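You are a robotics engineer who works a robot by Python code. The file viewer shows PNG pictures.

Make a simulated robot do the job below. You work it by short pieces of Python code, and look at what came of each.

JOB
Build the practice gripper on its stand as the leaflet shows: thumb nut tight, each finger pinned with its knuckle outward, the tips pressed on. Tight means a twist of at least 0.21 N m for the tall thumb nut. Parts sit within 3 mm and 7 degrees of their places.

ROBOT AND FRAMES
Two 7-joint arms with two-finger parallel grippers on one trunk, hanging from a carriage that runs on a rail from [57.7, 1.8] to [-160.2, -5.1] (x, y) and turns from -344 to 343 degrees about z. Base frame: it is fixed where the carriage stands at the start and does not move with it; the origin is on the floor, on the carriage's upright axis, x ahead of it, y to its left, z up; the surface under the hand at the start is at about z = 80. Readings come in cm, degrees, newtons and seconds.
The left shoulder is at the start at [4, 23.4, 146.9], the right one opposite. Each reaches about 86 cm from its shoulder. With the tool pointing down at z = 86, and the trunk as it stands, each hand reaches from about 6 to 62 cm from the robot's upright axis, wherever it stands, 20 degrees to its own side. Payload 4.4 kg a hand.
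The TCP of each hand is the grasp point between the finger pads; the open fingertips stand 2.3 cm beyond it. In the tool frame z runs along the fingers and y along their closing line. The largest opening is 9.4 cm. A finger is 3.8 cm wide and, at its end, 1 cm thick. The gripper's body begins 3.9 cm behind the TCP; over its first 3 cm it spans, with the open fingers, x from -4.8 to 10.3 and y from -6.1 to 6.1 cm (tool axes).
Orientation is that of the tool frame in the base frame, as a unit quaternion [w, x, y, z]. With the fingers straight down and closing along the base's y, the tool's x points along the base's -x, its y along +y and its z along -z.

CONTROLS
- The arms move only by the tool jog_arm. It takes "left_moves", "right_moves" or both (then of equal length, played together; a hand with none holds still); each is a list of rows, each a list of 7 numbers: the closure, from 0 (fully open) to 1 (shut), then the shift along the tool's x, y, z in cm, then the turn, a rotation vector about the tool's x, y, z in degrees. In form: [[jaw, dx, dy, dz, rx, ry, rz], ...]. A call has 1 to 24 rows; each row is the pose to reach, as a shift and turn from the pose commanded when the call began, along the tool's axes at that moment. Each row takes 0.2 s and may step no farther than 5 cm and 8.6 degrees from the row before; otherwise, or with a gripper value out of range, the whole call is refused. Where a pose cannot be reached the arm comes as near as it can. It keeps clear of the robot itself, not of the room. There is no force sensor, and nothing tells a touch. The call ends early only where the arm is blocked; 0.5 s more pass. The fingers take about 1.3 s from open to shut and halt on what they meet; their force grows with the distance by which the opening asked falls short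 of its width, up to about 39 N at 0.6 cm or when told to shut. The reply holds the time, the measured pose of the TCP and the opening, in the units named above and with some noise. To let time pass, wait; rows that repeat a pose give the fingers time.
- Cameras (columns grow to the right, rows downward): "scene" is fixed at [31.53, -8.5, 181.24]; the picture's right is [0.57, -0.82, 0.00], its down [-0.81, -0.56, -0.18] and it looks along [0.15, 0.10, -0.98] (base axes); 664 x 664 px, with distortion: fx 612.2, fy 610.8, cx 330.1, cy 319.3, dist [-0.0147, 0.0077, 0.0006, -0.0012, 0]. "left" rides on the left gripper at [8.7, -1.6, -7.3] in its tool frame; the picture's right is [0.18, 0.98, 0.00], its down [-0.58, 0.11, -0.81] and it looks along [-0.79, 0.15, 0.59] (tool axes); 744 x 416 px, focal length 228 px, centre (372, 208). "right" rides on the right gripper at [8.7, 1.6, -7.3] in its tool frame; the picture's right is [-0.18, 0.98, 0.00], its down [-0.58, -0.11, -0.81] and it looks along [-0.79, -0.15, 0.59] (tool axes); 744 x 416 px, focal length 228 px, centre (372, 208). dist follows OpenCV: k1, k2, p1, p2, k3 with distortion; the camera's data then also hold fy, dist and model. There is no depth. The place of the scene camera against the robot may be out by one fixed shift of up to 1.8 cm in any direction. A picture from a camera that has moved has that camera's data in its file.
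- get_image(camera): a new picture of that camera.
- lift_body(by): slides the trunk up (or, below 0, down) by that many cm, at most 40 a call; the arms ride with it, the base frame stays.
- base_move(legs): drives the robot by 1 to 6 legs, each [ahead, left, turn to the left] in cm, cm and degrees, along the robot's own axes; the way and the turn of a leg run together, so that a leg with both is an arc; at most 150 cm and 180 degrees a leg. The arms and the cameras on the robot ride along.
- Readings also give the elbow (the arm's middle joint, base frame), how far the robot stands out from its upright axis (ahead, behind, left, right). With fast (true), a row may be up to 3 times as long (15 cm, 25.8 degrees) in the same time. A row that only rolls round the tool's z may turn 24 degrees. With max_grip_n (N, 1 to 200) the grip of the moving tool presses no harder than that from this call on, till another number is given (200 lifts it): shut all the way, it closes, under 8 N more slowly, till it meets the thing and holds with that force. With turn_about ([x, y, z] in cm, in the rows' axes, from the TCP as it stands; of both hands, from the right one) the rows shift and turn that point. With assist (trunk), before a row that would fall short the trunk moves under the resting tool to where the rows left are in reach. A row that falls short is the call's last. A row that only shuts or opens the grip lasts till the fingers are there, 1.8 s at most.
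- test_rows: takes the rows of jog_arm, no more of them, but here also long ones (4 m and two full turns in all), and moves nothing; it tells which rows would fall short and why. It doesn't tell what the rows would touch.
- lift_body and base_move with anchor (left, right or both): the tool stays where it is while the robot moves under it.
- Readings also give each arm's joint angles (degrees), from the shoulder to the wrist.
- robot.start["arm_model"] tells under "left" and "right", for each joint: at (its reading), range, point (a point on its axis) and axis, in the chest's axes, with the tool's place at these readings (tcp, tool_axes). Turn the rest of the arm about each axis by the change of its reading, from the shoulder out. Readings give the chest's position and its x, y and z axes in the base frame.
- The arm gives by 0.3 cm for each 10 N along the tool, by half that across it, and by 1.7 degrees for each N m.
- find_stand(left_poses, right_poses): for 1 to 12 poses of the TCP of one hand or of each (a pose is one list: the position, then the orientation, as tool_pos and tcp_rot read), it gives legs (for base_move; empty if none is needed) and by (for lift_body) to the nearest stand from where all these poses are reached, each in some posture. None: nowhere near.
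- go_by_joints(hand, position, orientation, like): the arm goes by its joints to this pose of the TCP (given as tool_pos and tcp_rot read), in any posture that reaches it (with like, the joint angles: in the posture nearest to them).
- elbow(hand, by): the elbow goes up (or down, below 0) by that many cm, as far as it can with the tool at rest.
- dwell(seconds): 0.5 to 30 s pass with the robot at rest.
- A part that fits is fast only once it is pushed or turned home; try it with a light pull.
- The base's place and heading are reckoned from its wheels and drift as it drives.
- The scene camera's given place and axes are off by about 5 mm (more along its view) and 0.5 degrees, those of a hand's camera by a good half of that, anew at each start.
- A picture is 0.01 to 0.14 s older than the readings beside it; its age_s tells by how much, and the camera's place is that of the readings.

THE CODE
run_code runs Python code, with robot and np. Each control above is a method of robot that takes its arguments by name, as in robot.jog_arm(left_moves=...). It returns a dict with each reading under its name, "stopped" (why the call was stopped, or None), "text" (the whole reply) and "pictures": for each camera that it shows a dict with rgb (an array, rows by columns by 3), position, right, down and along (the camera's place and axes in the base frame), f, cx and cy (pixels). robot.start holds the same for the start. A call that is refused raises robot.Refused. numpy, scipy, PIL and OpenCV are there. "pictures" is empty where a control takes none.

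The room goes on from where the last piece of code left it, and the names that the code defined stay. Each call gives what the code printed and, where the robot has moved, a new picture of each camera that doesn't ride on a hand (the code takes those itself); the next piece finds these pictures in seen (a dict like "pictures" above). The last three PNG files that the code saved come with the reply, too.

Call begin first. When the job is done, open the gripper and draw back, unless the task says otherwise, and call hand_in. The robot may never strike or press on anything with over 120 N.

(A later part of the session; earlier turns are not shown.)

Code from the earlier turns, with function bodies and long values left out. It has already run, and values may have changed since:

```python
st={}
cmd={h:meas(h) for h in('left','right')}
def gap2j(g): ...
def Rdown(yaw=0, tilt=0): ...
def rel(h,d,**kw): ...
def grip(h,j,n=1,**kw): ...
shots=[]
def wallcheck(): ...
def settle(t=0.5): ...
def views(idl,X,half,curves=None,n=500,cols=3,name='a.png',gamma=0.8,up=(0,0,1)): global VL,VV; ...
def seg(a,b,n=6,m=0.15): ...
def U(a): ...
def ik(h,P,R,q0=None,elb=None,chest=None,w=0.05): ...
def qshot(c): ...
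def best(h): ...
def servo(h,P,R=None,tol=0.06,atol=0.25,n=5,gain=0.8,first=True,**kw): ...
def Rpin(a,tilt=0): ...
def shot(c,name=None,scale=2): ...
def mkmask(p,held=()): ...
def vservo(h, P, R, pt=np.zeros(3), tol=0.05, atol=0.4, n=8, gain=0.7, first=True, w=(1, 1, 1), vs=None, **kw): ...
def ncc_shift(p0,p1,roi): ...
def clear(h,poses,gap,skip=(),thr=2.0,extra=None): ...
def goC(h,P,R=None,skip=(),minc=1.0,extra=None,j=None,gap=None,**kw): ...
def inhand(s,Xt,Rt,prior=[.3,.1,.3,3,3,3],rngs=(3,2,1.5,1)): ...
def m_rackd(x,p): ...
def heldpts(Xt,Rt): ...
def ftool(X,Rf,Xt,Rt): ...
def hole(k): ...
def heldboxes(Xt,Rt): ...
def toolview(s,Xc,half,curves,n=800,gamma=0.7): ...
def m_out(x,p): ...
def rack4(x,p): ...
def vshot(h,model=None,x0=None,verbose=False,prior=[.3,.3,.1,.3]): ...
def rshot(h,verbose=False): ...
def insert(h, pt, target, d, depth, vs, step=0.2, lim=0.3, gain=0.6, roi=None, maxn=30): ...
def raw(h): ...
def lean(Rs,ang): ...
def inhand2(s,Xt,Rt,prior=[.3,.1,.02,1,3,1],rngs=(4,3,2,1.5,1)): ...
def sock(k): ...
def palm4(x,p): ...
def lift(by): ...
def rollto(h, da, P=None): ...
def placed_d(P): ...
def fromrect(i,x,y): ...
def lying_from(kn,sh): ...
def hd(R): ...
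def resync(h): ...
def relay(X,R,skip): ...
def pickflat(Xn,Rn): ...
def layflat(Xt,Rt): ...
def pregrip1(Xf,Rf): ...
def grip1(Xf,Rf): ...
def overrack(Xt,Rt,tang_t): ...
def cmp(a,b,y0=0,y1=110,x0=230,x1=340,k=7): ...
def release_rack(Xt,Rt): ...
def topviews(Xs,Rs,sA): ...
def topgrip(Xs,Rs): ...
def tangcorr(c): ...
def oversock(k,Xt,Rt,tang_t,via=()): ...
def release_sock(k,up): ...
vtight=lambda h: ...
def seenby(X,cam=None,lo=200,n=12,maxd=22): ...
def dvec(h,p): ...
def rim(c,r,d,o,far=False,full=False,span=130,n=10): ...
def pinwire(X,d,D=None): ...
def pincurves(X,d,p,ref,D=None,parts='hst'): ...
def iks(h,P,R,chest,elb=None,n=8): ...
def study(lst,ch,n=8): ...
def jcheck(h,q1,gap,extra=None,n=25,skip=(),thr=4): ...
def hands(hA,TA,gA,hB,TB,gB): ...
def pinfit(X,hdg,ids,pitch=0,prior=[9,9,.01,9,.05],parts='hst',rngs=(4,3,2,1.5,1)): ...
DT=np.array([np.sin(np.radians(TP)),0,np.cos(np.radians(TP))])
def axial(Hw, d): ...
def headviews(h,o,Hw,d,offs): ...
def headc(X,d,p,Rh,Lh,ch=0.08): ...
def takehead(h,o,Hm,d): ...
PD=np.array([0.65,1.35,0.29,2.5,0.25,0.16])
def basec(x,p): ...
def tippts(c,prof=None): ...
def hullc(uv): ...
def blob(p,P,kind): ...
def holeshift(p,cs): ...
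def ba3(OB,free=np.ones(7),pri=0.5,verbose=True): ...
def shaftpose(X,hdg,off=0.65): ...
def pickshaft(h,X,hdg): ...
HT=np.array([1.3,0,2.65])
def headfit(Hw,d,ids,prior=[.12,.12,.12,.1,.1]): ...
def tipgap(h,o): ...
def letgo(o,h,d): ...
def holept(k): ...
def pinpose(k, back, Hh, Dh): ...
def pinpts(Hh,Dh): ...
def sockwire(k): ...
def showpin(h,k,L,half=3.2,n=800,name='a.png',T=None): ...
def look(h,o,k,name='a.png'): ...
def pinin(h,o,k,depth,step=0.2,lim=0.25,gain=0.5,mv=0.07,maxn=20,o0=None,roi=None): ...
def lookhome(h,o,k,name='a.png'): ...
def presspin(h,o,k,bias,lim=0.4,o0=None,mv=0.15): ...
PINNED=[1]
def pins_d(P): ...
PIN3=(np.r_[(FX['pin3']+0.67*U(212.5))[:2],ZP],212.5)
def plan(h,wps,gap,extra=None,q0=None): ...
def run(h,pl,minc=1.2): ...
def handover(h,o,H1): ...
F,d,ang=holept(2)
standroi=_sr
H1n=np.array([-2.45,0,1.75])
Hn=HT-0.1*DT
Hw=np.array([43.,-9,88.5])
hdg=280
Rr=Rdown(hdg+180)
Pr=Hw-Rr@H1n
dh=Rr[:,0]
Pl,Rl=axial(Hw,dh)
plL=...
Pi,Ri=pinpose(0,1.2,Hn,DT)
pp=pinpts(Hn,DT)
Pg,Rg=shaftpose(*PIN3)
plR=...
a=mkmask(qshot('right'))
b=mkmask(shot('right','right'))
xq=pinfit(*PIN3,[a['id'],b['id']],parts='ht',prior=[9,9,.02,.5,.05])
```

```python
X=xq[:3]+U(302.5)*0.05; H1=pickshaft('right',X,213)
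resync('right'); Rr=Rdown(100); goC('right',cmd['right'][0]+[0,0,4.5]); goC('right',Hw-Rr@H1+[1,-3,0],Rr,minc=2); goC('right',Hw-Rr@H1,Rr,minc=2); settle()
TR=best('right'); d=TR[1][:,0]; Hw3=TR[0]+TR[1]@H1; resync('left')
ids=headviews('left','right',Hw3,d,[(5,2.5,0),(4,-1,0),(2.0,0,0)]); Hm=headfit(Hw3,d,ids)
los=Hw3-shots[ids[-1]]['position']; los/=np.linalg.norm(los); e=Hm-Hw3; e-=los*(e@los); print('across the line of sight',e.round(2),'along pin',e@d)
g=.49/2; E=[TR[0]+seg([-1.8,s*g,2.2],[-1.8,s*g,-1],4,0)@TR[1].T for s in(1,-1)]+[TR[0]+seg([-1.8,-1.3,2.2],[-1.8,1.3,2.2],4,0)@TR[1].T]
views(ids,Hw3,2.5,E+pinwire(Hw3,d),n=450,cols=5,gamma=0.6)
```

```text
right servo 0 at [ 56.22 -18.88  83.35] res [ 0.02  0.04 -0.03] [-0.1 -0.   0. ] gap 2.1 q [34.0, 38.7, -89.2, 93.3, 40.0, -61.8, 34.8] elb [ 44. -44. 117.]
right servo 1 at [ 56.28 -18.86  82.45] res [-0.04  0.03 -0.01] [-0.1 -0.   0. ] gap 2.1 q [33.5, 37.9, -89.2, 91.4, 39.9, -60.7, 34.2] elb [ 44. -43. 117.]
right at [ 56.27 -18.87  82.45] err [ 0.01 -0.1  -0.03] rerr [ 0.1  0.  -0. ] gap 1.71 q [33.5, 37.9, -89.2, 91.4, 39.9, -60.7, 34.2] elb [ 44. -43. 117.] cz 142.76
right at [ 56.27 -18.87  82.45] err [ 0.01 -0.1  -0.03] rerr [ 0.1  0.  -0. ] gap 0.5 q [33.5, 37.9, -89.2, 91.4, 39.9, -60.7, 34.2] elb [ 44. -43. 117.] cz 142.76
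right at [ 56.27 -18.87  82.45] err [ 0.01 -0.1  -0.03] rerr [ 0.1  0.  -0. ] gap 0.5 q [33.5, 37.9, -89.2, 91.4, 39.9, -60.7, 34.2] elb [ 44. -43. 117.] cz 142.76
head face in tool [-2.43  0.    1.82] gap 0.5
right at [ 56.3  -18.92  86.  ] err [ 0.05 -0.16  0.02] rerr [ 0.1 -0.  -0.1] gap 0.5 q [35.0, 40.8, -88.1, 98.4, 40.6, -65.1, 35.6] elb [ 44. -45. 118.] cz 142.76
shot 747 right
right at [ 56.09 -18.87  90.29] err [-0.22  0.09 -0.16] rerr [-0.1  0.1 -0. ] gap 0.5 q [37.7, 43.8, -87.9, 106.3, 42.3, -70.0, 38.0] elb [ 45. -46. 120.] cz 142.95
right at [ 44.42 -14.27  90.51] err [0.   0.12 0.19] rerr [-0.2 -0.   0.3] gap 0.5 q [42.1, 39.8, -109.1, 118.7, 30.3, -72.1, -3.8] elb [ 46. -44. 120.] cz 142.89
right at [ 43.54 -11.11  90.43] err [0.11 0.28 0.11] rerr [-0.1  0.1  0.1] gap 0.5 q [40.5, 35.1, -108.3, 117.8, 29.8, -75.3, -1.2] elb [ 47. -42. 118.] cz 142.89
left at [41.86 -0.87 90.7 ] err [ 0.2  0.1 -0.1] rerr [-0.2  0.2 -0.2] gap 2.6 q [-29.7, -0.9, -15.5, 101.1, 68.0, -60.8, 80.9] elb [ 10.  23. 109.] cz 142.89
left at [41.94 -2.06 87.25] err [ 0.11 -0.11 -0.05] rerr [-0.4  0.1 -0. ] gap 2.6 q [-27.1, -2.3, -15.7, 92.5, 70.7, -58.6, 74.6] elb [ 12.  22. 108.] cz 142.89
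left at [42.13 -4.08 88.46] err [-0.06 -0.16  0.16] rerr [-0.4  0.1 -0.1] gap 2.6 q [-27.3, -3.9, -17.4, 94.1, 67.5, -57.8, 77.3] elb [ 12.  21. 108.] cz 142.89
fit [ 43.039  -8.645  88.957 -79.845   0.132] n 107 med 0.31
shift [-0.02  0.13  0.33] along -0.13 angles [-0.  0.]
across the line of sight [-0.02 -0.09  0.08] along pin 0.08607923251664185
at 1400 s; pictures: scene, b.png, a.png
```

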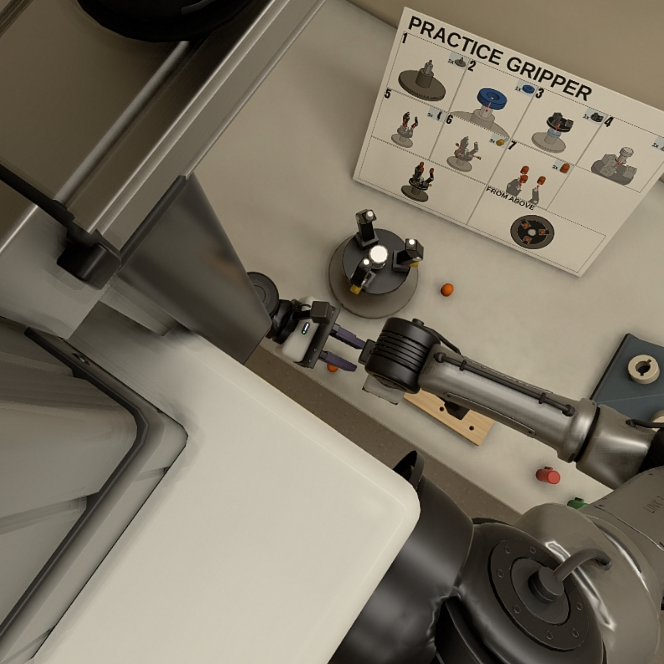

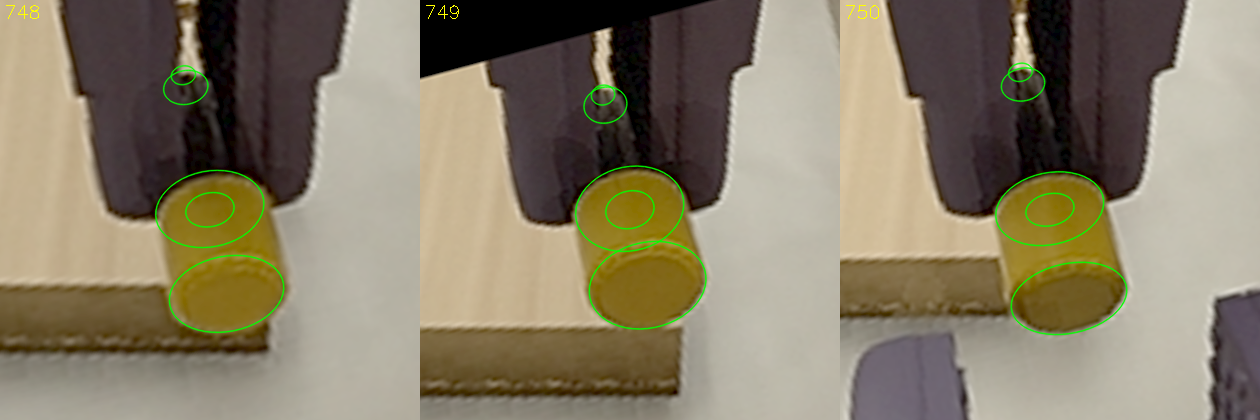

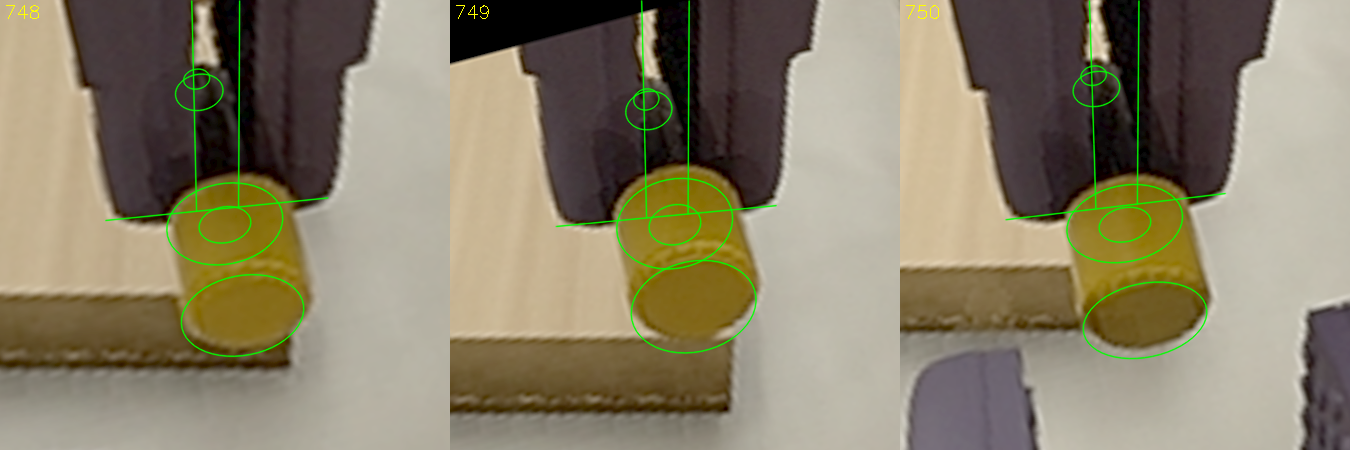

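```python
Hm=Hw3+0.7*e; a,b=takehead('left','right',Hm,d); g=tipgap('left','right'); print('tip gap',g)
assert g>0.35 and 1.15<st['left_finger_gap']<1.4
Tb=b['T']; Hh=Tb[1].T@(Hm-Tb[0]); Hh[1]=0; Dh=Tb[1].T@d; Dh[1]=0; Dh/=np.linalg.norm(Dh); print(Hh.round(2),Dh.round(3))
r,l,l0,r0=letgo('right','left',d); wallcheck()
P,R=r0['T']; views([r0['id'],l0['id']],P+R@(Hh+Dh*0.8),3,pinwire(P+R@Hh,R@Dh),n=600,gamma=0.6,name='b.png')
Hh=Hh-Dh*0.1; ptip=Hh+Dh*PD[3]; F,d,ang=holept(0); Pi,Ri=pinpose(0,1.2,Hh,Dh); Pe,Re=pinpose(0,-2.5,Hh,Dh)
for Po,Ro in(([49.5,10,93],Rdown(-30,38)),([48.5,8.5,93.5],Rdown(-25,33)),([47,7,94],Rdown(-15,30))):
    Po=np.array(Po,float); print(Po,(Po+Ro@[8.7,1.6,-7.3]).round(1),ik('right',Po,Ro,[35,0,-85,100,30,-90,110]),clear('right',[(Po,Ro)],9.4,thr=4),hands('right',(Po,Ro),9.4,'left',(Pe,Re),2.8))
```

```text
left servo 3 at [42.39 -5.01 88.33] res [-0.04  0.05  0.03] [-0.1 -0.   0.1] gap 2.6 q [-26.7, -4.7, -18.0, 93.2, 66.2, -57.0, 77.7] elb [ 12.  20. 108.]
left servo 3 at [42.44 -5.94 88.32] res [ 0.09 -0.01  0.04] [0.  0.  0.1] gap 2.6 q [-26.4, -5.5, -18.6, 92.5, 65.6, -56.4, 77.7] elb [ 12.  19. 108.]
left at [42.46 -5.93 88.32] err [ 0.06 -0.01  0.1 ] rerr [-0.3  0.1 -0.2] gap 1.36 q [-26.4, -5.5, -18.6, 92.5, 65.6, -56.4, 77.7] elb [ 12.  19. 108.] cz 142.89
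left at [42.42 -5.94 88.27] err [ 0.02 -0.01  0.05] rerr [-0.3  0.1 -0.2] gap 1.27 q [-26.4, -5.5, -18.6, 92.4, 65.6, -56.4, 77.7] elb [ 12.  19. 108.] cz 142.89
gaps 1.27 0.5
upper corner in the other hand frame [-2.49  0.11  1.03]
tip gap 0.6873593000336198
[1.35 0.   2.66] [0.342 0.    0.94 ]
right at [ 43.49 -11.15  90.44] err [0.07 0.24 0.12] rerr [-0.2  0.1  0.2] gap 0.97 q [40.5, 35.1, -108.4, 117.8, 29.8, -75.3, -1.3] elb [ 47. -42. 117.] cz 142.89
gaps 0.97 1.27 1.27
right at [ 43.49 -11.15  90.44] err [0.07 0.24 0.12] rerr [-0.2  0.1  0.2] gap 2.97 q [40.5, 35.1, -108.4, 117.8, 29.8, -75.3, -1.3] elb [ 47. -42. 117.] cz 142.89
left at [42.42 -5.94 88.27] err [ 0.02 -0.01  0.05] rerr [-0.3  0.1 -0.2] gap 1.23 q [-26.4, -5.5, -18.6, 92.4, 65.6, -56.4, 77.7] elb [ 12.  19. 108.] cz 142.89
left at [41.74 -2.   88.29] err [0.03 0.   0.02] rerr [ 0.1 -0.   0.1] gap 1.23 q [-28.1, -1.8, -16.3, 95.3, 69.2, -58.4, 76.9] elb [ 11.  22. 108.] cz 142.89
[49.5 10.  93. ] [40.5 17.1 93.4] (array([  32.7,   -4.1, -102.6,   88. ,    3.6, -109.9,  127.9]), 0.0, array([ 45.8, -16.9, 111.3])) {('fing', 'placed'): 2.52, ('fing', 'stand'): 3.61, ('fing', 'pins'): 3.7} {('fing', 'body'): 3.48, ('fing', 'fing'): 5.42}
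[48.5  8.5 93.5] [39.  14.7 94.9] (array([  32.9,    0.3, -102.1,   95.3,    5.3, -107.5,  124.3]), 0.0, array([ 46.2, -19.7, 111.1])) {('fing', 'placed'): 2.0, ('fing', 'pins'): 3.08, ('fing', 'stand'): 3.39, ('body', 'placed'): 3.8} {('fing', 'body'): 4.24}
[47.  7. 94.] [36.6 11.4 96. ] (array([  34. ,    4.6, -104.4,  102.5,    5.6, -104.1,  118.3]), 0.0, array([ 46.8, -22.5, 111.3])) {('fing', 'placed'): 2.12, ('fing', 'pins'): 3.08, ('fing', 'stand'): 3.67, ('body', 'placed'): 3.72} {}
at 1419 s; pictures: scene, a.png, b.png
```

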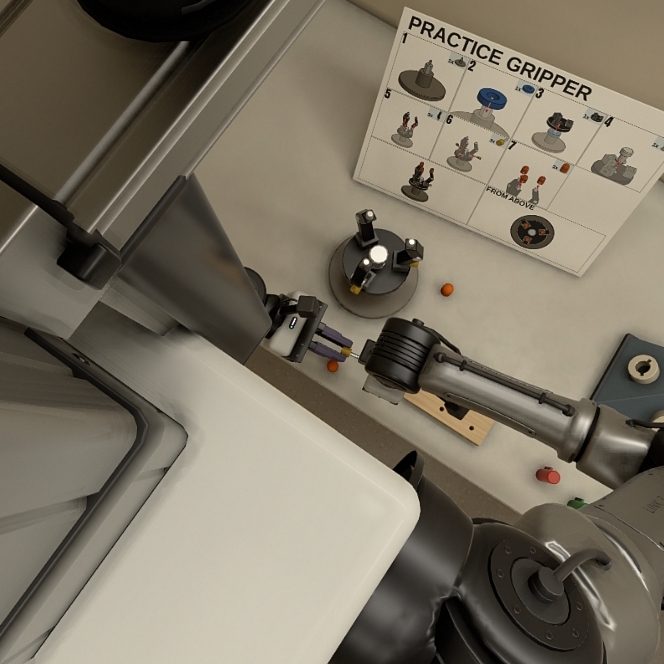

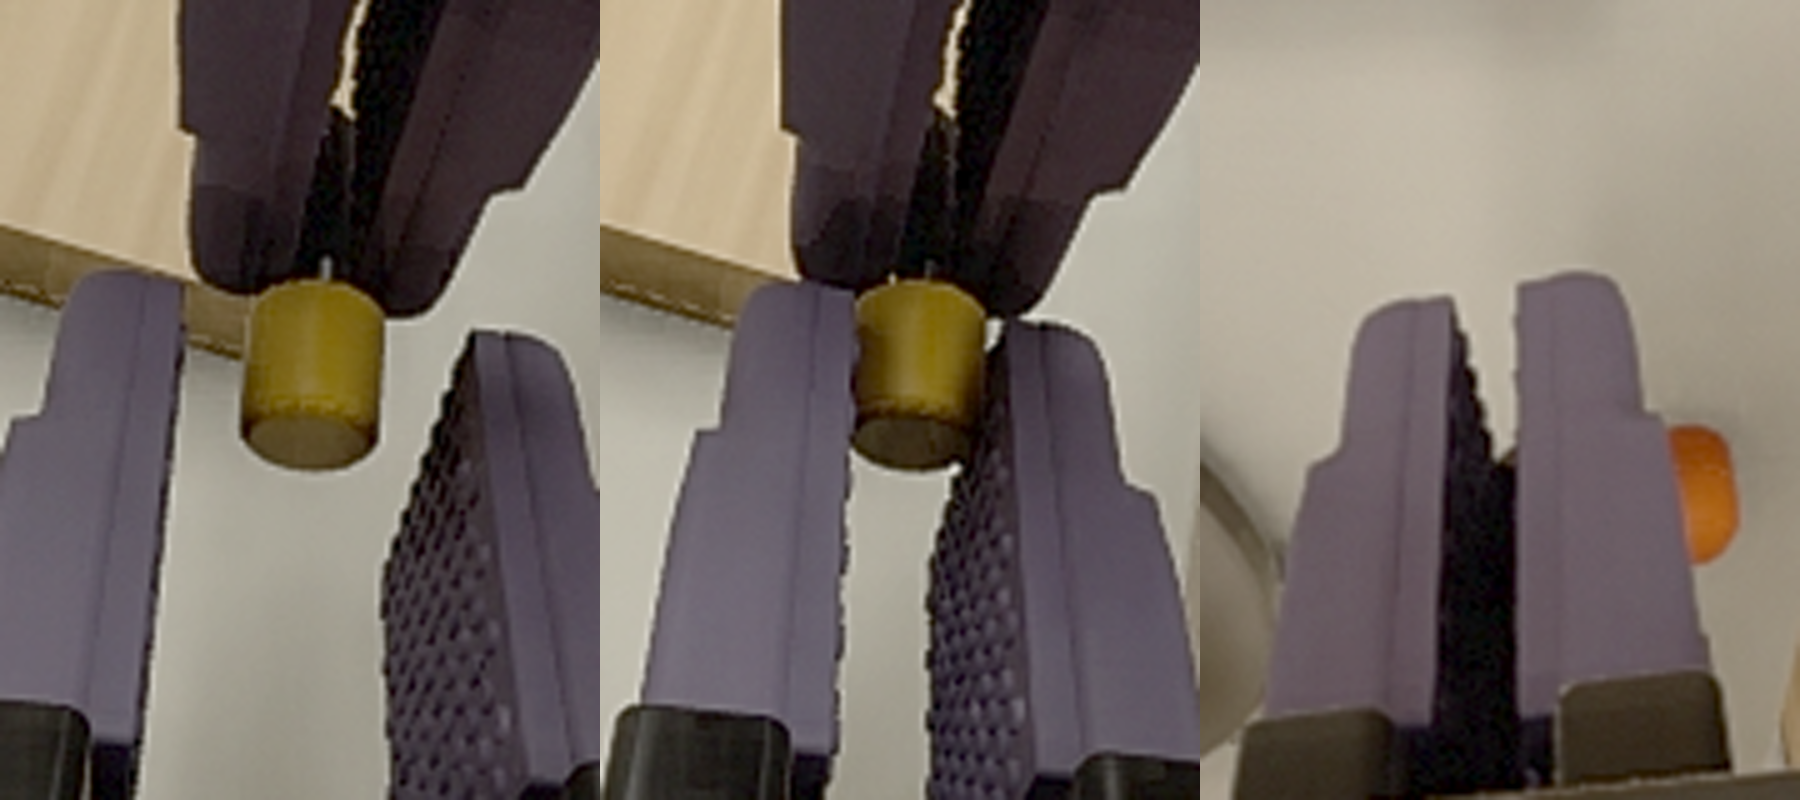

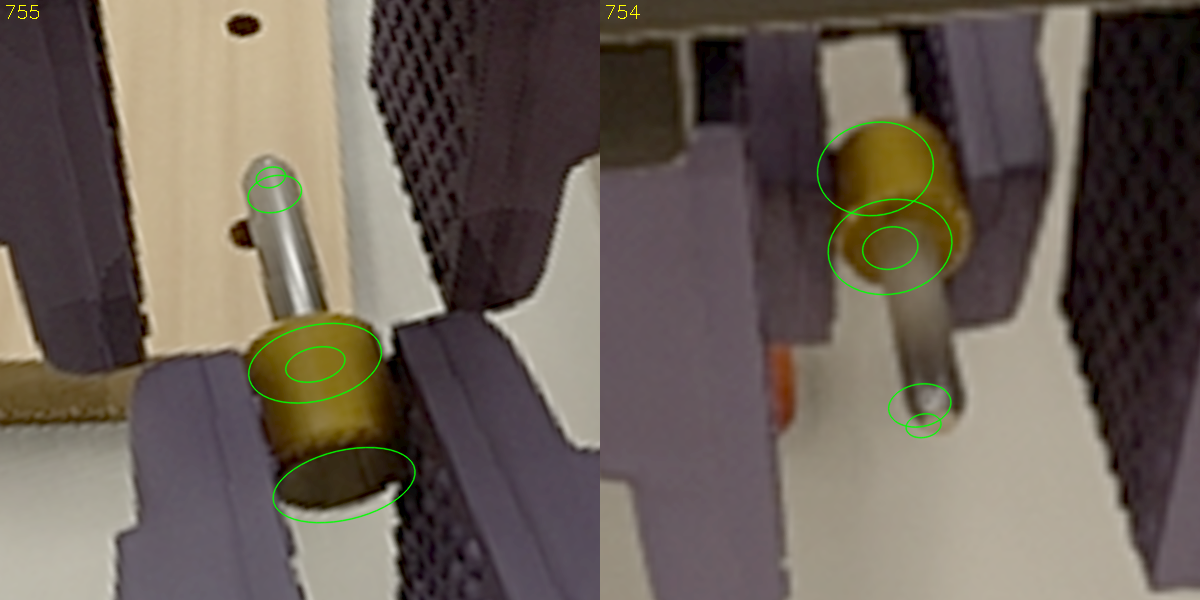

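```python
pp=pinpts(Hh,Dh); resync('left')
plL2=plan('left',[([44,8,91],Rpin(92,20),(1,24),None),([54,12.5,91],Rpin(80,20),(1,26),None),([60,12.3,90.5],Rpin(66,20),(1,28),None),(Pi-0.3*d,Ri,(1,27.8),None)],1.3,pp)
run('left',plL2,minc=1.0); print(st['stands out'])
Po,Ro=np.array([47,7.5,93.5]),Rdown(-15,28); resync('right')
plR=plan('right',[([41,-6,95],Rdown(50,0),None,None),([42,5,95],Rdown(-5,15),None,None),(Po,Ro,None,None)],3.0)
print([min(min(hands('left',cmd['left'],1.3,'right',T,9.4).values(),default=9) for T in p[5][::4]) for p in plR],clear('right',[(Po,Ro)],9.4,thr=4))
```

```text
[44  8 91] [-25.8  -0.2  -1.6 101.1  70.5 -81.9  77.3] 0.0 [ 12.8  24.  107.8] elbow y 22.2 24.0 min z tcp 88.3 {('fing', 'tip2'): 3.06, ('body', 'placed'): 3.37}
[54.  12.5 91. ] [ -6.4   2.5   2.1  86.1  70.7 -98.   76.1] 0.0 [ 25.2  26.  105.4] elbow y 24.0 26.0 min z tcp 90.4 {('held', 'stand'): 3.4, ('held', 'placed'): 3.49}
[60.  12.3 90.5] [   9.3    6.3   -7.    67.9   72.7 -103.4   70.1] 0.0 [ 35.3  28.  106.6] elbow y 26.0 28.0 min z tcp 90.4 {('held', 'placed'): 1.97, ('held', 'stand'): 2.47, ('fing', 'placed'): 2.89}
[62.4  9.9 89.7] [  18.1    6.7  -17.    55.7   76.2 -101.7   65.4] 0.0 [ 40.6  27.8 108.4] elbow y 27.8 28.0 min z tcp 89.7 {('held', 'stand'): 1.41, ('held', 'placed'): 1.82, ('body', 'leaflet'): 2.42, ('fing', 'placed'): 3.85, ('fing', 'stand'): 3.94}
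left at [43.91  7.98 90.98] err [-0.09 -0.02 -0.02] rerr [-0.1  0.   0.2] gap 1.23 q [-25.9, 0.8, -2.4, 101.2, 71.3, -80.9, 77.6] elb [ 12.  25. 108.] cz 142.9
left at [54.02 12.48 91.03] err [ 0.02 -0.02  0.03] rerr [ 0.2  0.  -0.1] gap 1.23 q [-6.4, 3.5, 0.9, 86.2, 71.6, -97.1, 76.6] elb [ 25.  26. 106.] cz 142.9
left at [59.92 12.2  90.44] err [-0.08 -0.1  -0.06] rerr [ 0.2 -0.1  0.2] gap 1.23 q [9.1, 6.3, -7.0, 68.3, 72.7, -103.3, 70.3] elb [ 35.  28. 107.] cz 142.94
left at [62.32  9.91 89.59] err [-0.11 -0.   -0.11] rerr [0.1 0.1 0.2] gap 1.23 q [17.6, 6.2, -15.6, 56.2, 74.9, -102.3, 65.7] elb [ 41.  27. 108.] cz 142.94
[53.8, 9.4, 33.2, 49.9]
[41 -6 95] [ 27.1  30.  -92.5 123.9  25.8 -92.5  43.7] 0.0 [ 41.8 -38.7 112.6] elbow y -41.7 -38.6 min z tcp 90.5 {}
[42  5 95] [  12.2   11.3  -82.6  112.6   -1.5 -102.3   87.4] 0.0 [ 34.7 -26.9 106.5] elbow y -38.6 -26.9 min z tcp 94.5 {}
[47.   7.5 93.5] [  14.5    5.3  -83.4  101.2  -12.9 -101.3   95.7] 0.0 [ 36.2 -23.  106.7] elbow y -26.9 -23.0 min z tcp 93.5 {('fing', 'placed'): 2.69, ('body', 'placed'): 3.33}
[9, 9, 9] {('fing', 'placed'): 2.22, ('fing', 'pins'): 2.87, ('fing', 'stand'): 3.58, ('body', 'placed'): 3.59}
at 1425 s; pictures: scene
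```

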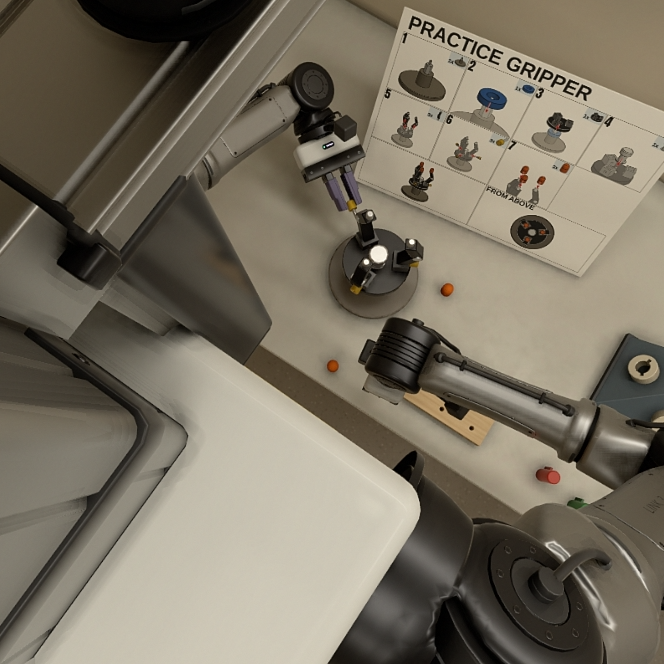

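```python
run('right',plR); grip('right',gap2j(8.0),n=5); resync('left')
servo('left',Pi,Ri,tol=0.08,step=1,n=3); Ft=F.copy(); a,b=look('left','right',0); shot('right','right'); shot('left','left')
```

```text
right at [41.06 -5.86 94.94] err [ 0.06  0.14 -0.06] rerr [-0.  -0.3 -0. ] gap 2.97 q [26.5, 29.9, -91.9, 123.9, 25.4, -93.0, 43.3] elb [ 41. -38. 113.] cz 142.94
right at [42.16  5.04 94.9 ] err [ 0.16  0.04 -0.1 ] rerr [ 0.1  0.  -0.3] gap 2.97 q [10.5, 11.0, -80.7, 112.6, -2.8, -102.3, 85.6] elb [ 34. -27. 106.] cz 142.94
right at [47.04  7.49 93.49] err [ 0.04 -0.01 -0.01] rerr [ 0.  -0.1  0.1] gap 2.97 q [12.1, 5.0, -80.8, 101.2, -15.4, -100.5, 92.9] elb [ 35. -23. 106.] cz 142.94
right at [47.09  7.45 93.58] err [0.   0.01 0.01] rerr [0. 0. 0.] gap 8.0 q [12.2, 5.0, -80.8, 101.3, -15.4, -100.7, 92.8] elb [ 35. -23. 106.] cz 142.94
left servo 3 at [62.33  9.61 89.73] res [-0.05  0.04 -0.03] [-0.1 -0.1  0.2] gap 1.23 q [17.9, 6.7, -17.3, 56.2, 76.3, -101.6, 65.9] elb [ 40.  28. 108.]
tip depth -1.19 side [ 0.05 -0.03  0.02] cmd-meas [-0.02  0.05 -0.02] ids 758 759
shot 760 right
shot 761 left
at 1435 s; pictures: scene, a.png, right.png, left.png
```

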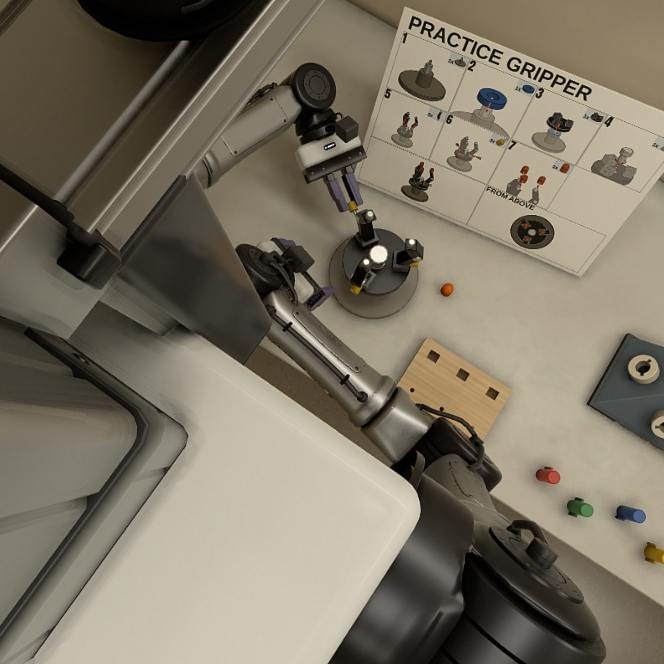

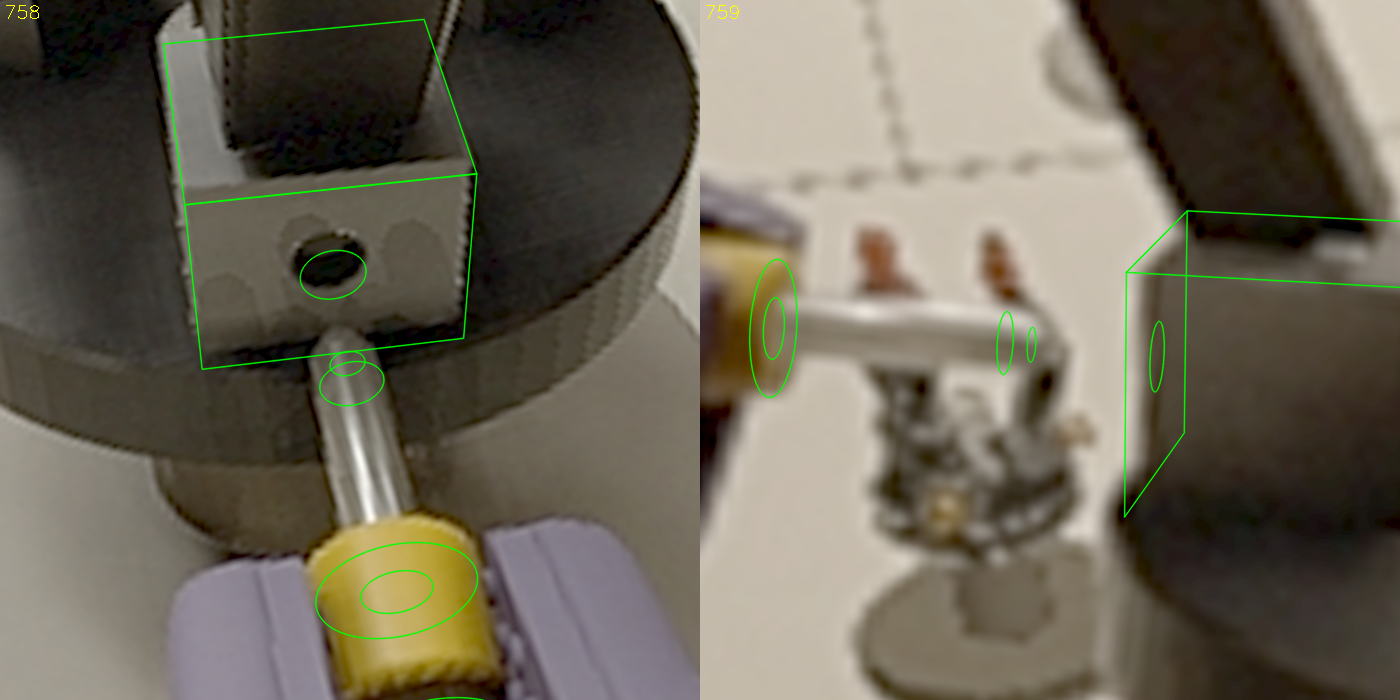

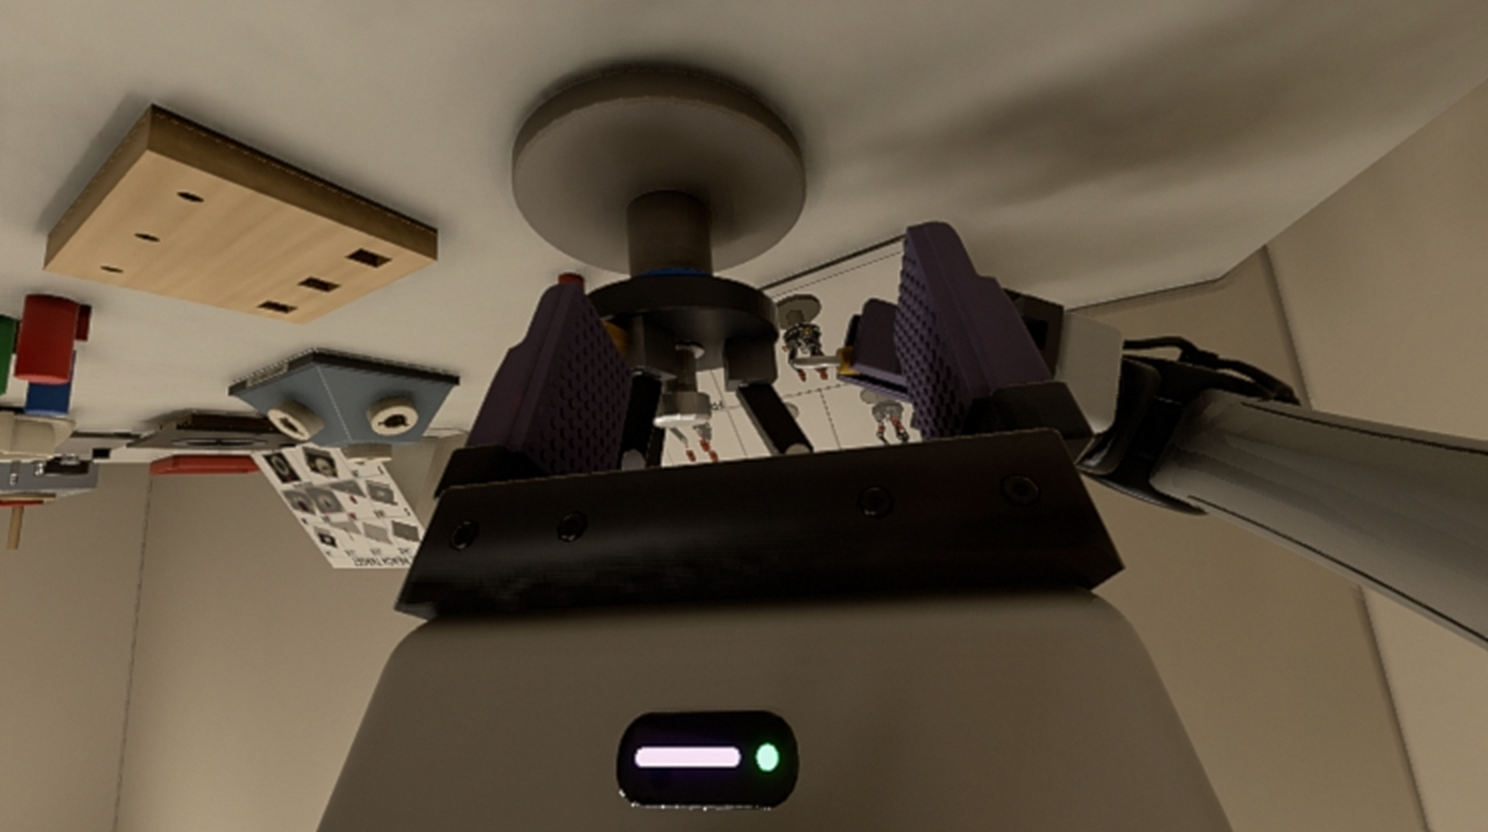

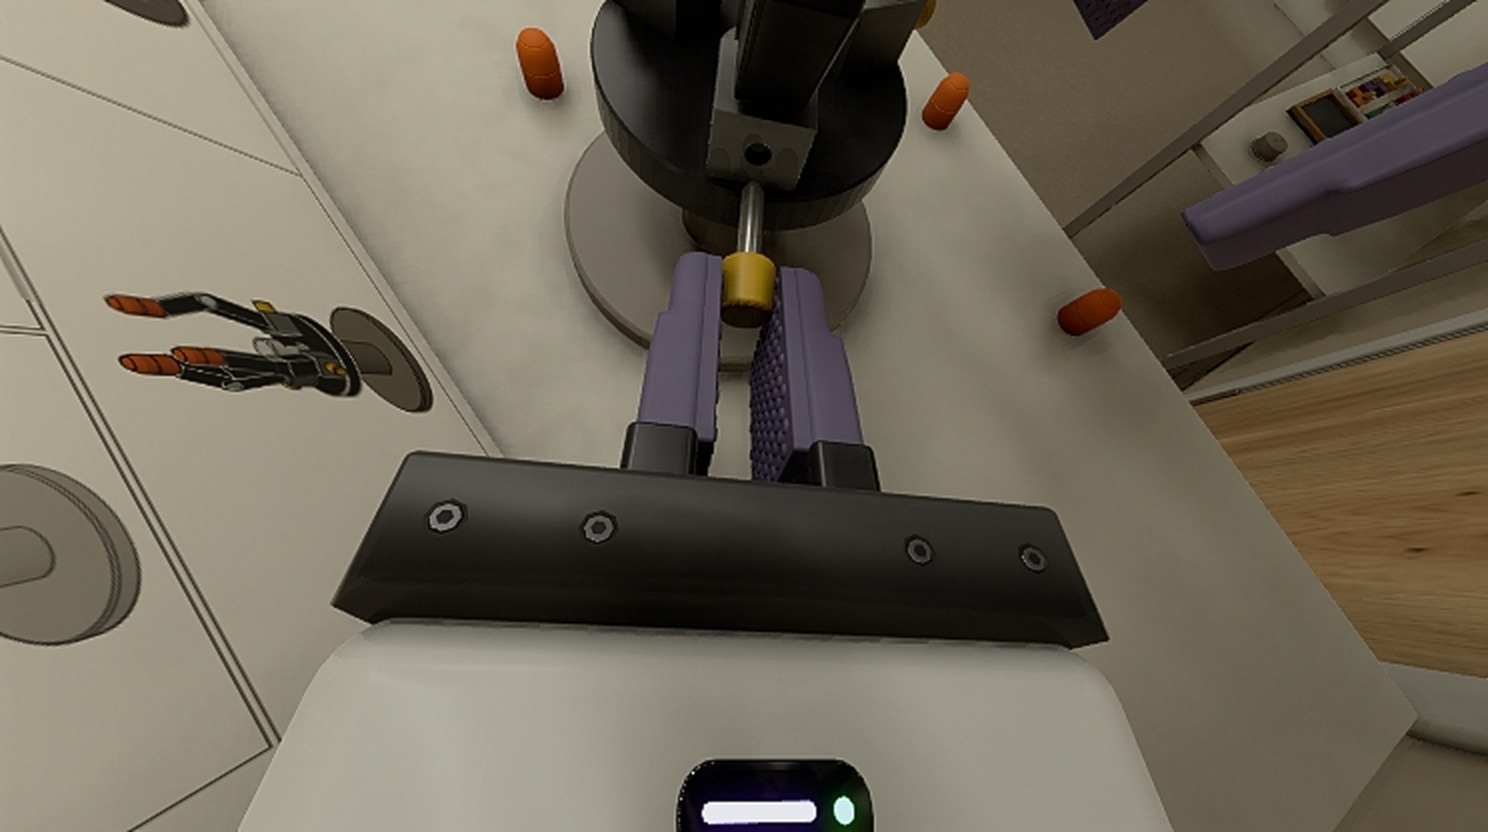

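```python
Ft=F+[0,0,-0.06]
s=vservo('left',Ft-0.25*d,Ri,ptip,vs=raw,tol=0.06,gain=0.6,step=0.5,n=5); o0=qshot('right'); roi0=standroi(o0,np.r_[(F+d*1.6)[:2],91.2],12)
ok=pinin('left','right',0,1.9,o0=o0,roi=roi0,mv=0.14); wallcheck()
if ok: ok=pinin('left','right',0,2.85,step=0.15,lim=0.28,gain=0.4,o0=o0,mv=0.17,roi=roi0); wallcheck()
a,b=look('left','right',0)
```

```text
left vservo 1 shot 763 res [-0.02 -0.   -0.02] [-0.1 -0.1  0.2] corr [0. 0. 0. 0.] q [17.1, 6.2, -17.6, 57.3, 76.0, -101.1, 66.5] elb [ 40.  27. 108.]
766 depth -0.01 side [ 0.01 -0.01  0.06] lag -0.05 stand [-0.  0.] 1.0 slip [-0.03  0.  ]
768 depth 0.14 side [ 0.   -0.    0.05] lag -0.0 stand [-0. -0.] 1.0 slip [-0.03  0.04]
770 depth 0.2 side [ 0.04 -0.02  0.04] lag 0.13 stand [-0.03  0.02] 0.99 slip [ 0.01 -0.  ]
772 depth 0.37 side [ 0.02 -0.01  0.03] lag 0.17 stand [-0.03  0.01] 0.99 slip [-0.02  0.  ]
774 depth 0.76 side [-0.02  0.01 -0.01] lag -0.02 stand [-0. -0.] 1.0 slip [0.02 0.03]
776 depth 1.03 side [-0.03  0.02 -0.01] lag -0.1 stand [-0. -0.] 1.0 slip [0.04 0.03]
778 depth 1.3 side [-0.01  0.01 -0.  ] lag -0.16 stand [-0. -0.] 1.0 slip [0.05 0.03]
780 depth 1.38 side [ 0.01 -0.01  0.01] lag -0.04 stand [-0.  0.] 1.0 slip [0.03 0.04]
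782 depth 1.64 side [ 0.02 -0.01  0.12] lag -0.11 stand [ 0. -0.] 1.0 slip [-0.03  0.06]
784 depth 1.84 side [-0.04  0.02  0.05] lag -0.1 stand [-0. -0.] 1.0 slip [-0.18  0.1 ]
786 depth 1.77 side [-0.07  0.04  0.02] lag 0.03 stand [-0. -0.] 1.0 slip [-0.19  0.1 ]
788 depth 1.86 side [-0.    0.    0.01] lag 0.07 stand [-0.03  0.02] 0.99 slip [-0.15  0.09]
791 depth 2.03 side [ 0.02 -0.01 -0.  ] lag -0.01 stand [-0.04  0.02] 0.99 slip [-0.07 -0.  ]
793 depth 2.19 side [-0.01  0.01 -0.01] lag -0.03 stand [-0.01  0.01] 1.0 slip [-0.41  0.07]
795 depth 2.44 side [ 0.02 -0.01  0.04] lag -0.13 stand [-0.02  0.02] 0.99 slip [-0.98  0.21]
797 depth 2.45 side [ 0.01 -0.01 -0.01] lag 0.01 stand [-0.08 -0.01] 0.99 slip [-1.03  0.22]
799 depth 2.45 side [ 0.01 -0.01 -0.01] lag 0.16 stand [-0.08 -0.01] 0.99 slip [-1.07  0.23]
801 depth 2.49 side [ 0.02 -0.01 -0.  ] lag 0.28 stand [-0.12  0.  ] 0.99 slip [-1.08  0.22]
803 depth 2.48 side [ 0.01 -0.   -0.03] lag 0.44 stand [-0.16 -0.02] 0.98 slip [-1.1   0.23]
contact
tip depth 2.48 side [ 0.01 -0.   -0.03] cmd-meas [-0.21 -0.44 -0.06] ids 805 806
at 1457 s; pictures: scene, a.png
```

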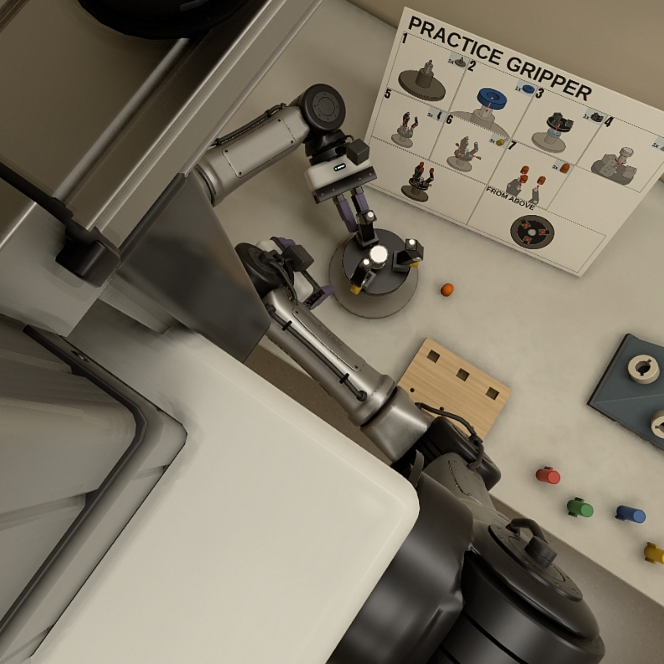

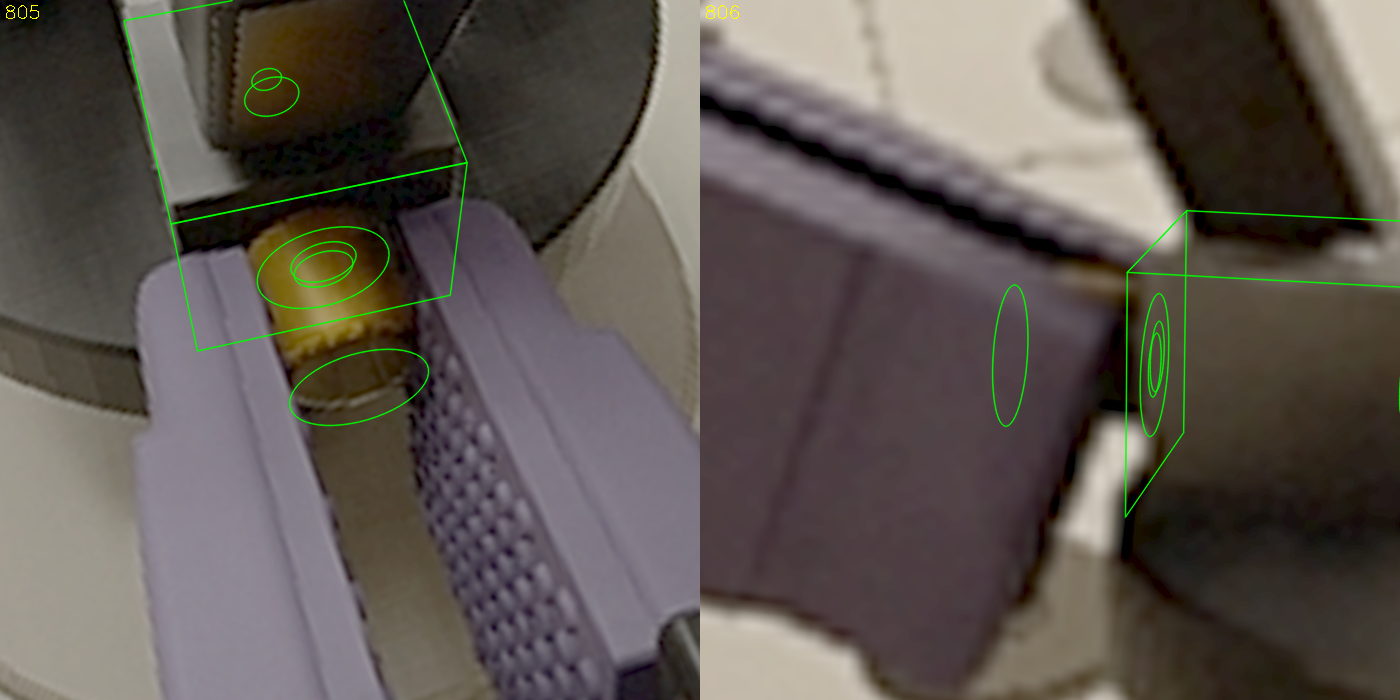

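```python
rel('left',-0.47*d,quiet=True); settle(); grip('left',gap2j(2.8),n=4,max_grip_n=10); settle(); resync('left'); rel('left',-2.5*d,step=0.8); settle(); wallcheck()
a0,b0=lookhome('left','right',0,'b.png'); print('stand moved px',ncc_shift(o0,b0,roi0))
_sr=standroi; standroi=lambda o,X=None,w=14: roi0 if X is None else _sr(o,X,w)
try: presspin('left','right',0,np.array([0,0,-0.08]),o0=o0,lim=0.3,mv=0.16)
finally: standroi=_sr
wallcheck(); a,b=lookhome('left','right',0); print('stand moved px',ncc_shift(o0,b,roi0),'head moved px',ncc_shift(b0,b,standroi(b0,F-d*1.0,7))); PINNED.append(0)
```

```text
left at [60.54  6.53 89.58] err [0.1  0.08 0.01] rerr [-0.2 -0.2 -0.3] gap 2.83 q [15.1, 4.7, -18.3, 59.9, 75.1, -99.6, 67.7] elb [ 39.  26. 108.] cz 142.95
left at [61.7   8.59 89.66] err [-0.11 -0.07  0.1 ] rerr [-0.1 -0.1  0. ] gap 2.83 q [16.9, 6.0, -17.5, 57.5, 75.9, -101.0, 66.1] elb [ 40.  27. 108.] cz 142.95
stand moved px [-0.03  0.02  1.  ]
left at [61.62  8.59 89.61] err [-0.19 -0.07  0.05] rerr [-0.1  0.  -0. ] gap 0.01 q [16.8, 6.0, -17.5, 57.5, 75.9, -101.0, 66.1] elb [ 40.  27. 108.] cz 142.95
left vservo 3 shot 812 res [-0.04 -0.01  0.15] [ 0.  -0.1 -0. ] corr [0. 0. 0. 0.] q [17.1, 5.4, -17.9, 55.5, 75.4, -100.1, 64.8] elb [ 40.  27. 108.]
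813 tip past nominal -0.58 side [ 0.02 -0.01 -0.09] lag 0.1 stand [-0.01  0.  ] 1.0
815 tip past nominal -0.46 side [-0.06  0.04 -0.06] lag 0.14 stand [-0.01  0.  ] 1.0
817 tip past nominal -0.27 side [-0.05  0.03 -0.12] lag 0.09 stand [-0.  0.] 1.0
819 tip past nominal -0.05 side [-0.    0.   -0.08] lag 0.02 stand [-0.01  0.  ] 1.0
821 tip past nominal 0.02 side [-0.02  0.01 -0.09] lag 0.1 stand [-0.02  0.01] 1.0
823 tip past nominal 0.04 side [-0.03  0.02 -0.05] lag 0.23 stand [-0.08 -0.01] 0.99
825 tip past nominal 0.03 side [-0.01  0.01 -0.05] lag 0.39 stand [-0.1  -0.01] 1.0
left at [61.93  9.18 88.92] err [-0.17 -0.02  0.07] rerr [ 0.   0.1 -0. ] gap 0.01 q [17.9, 6.1, -17.5, 54.5, 75.7, -100.9, 64.1] elb [ 41.  27. 108.] cz 142.92
left at [61.93  9.17 88.91] err [-0.17 -0.03  0.07] rerr [-0.   0.1 -0.1] gap 2.81 q [17.9, 6.1, -17.5, 54.5, 75.7, -100.9, 64.1] elb [ 41.  27. 108.] cz 142.92
stand moved px [-0.09  0.03  1.  ] head moved px [-0.05 -0.16  0.99]
at 1477 s; pictures: scene, b.png, a.png
```

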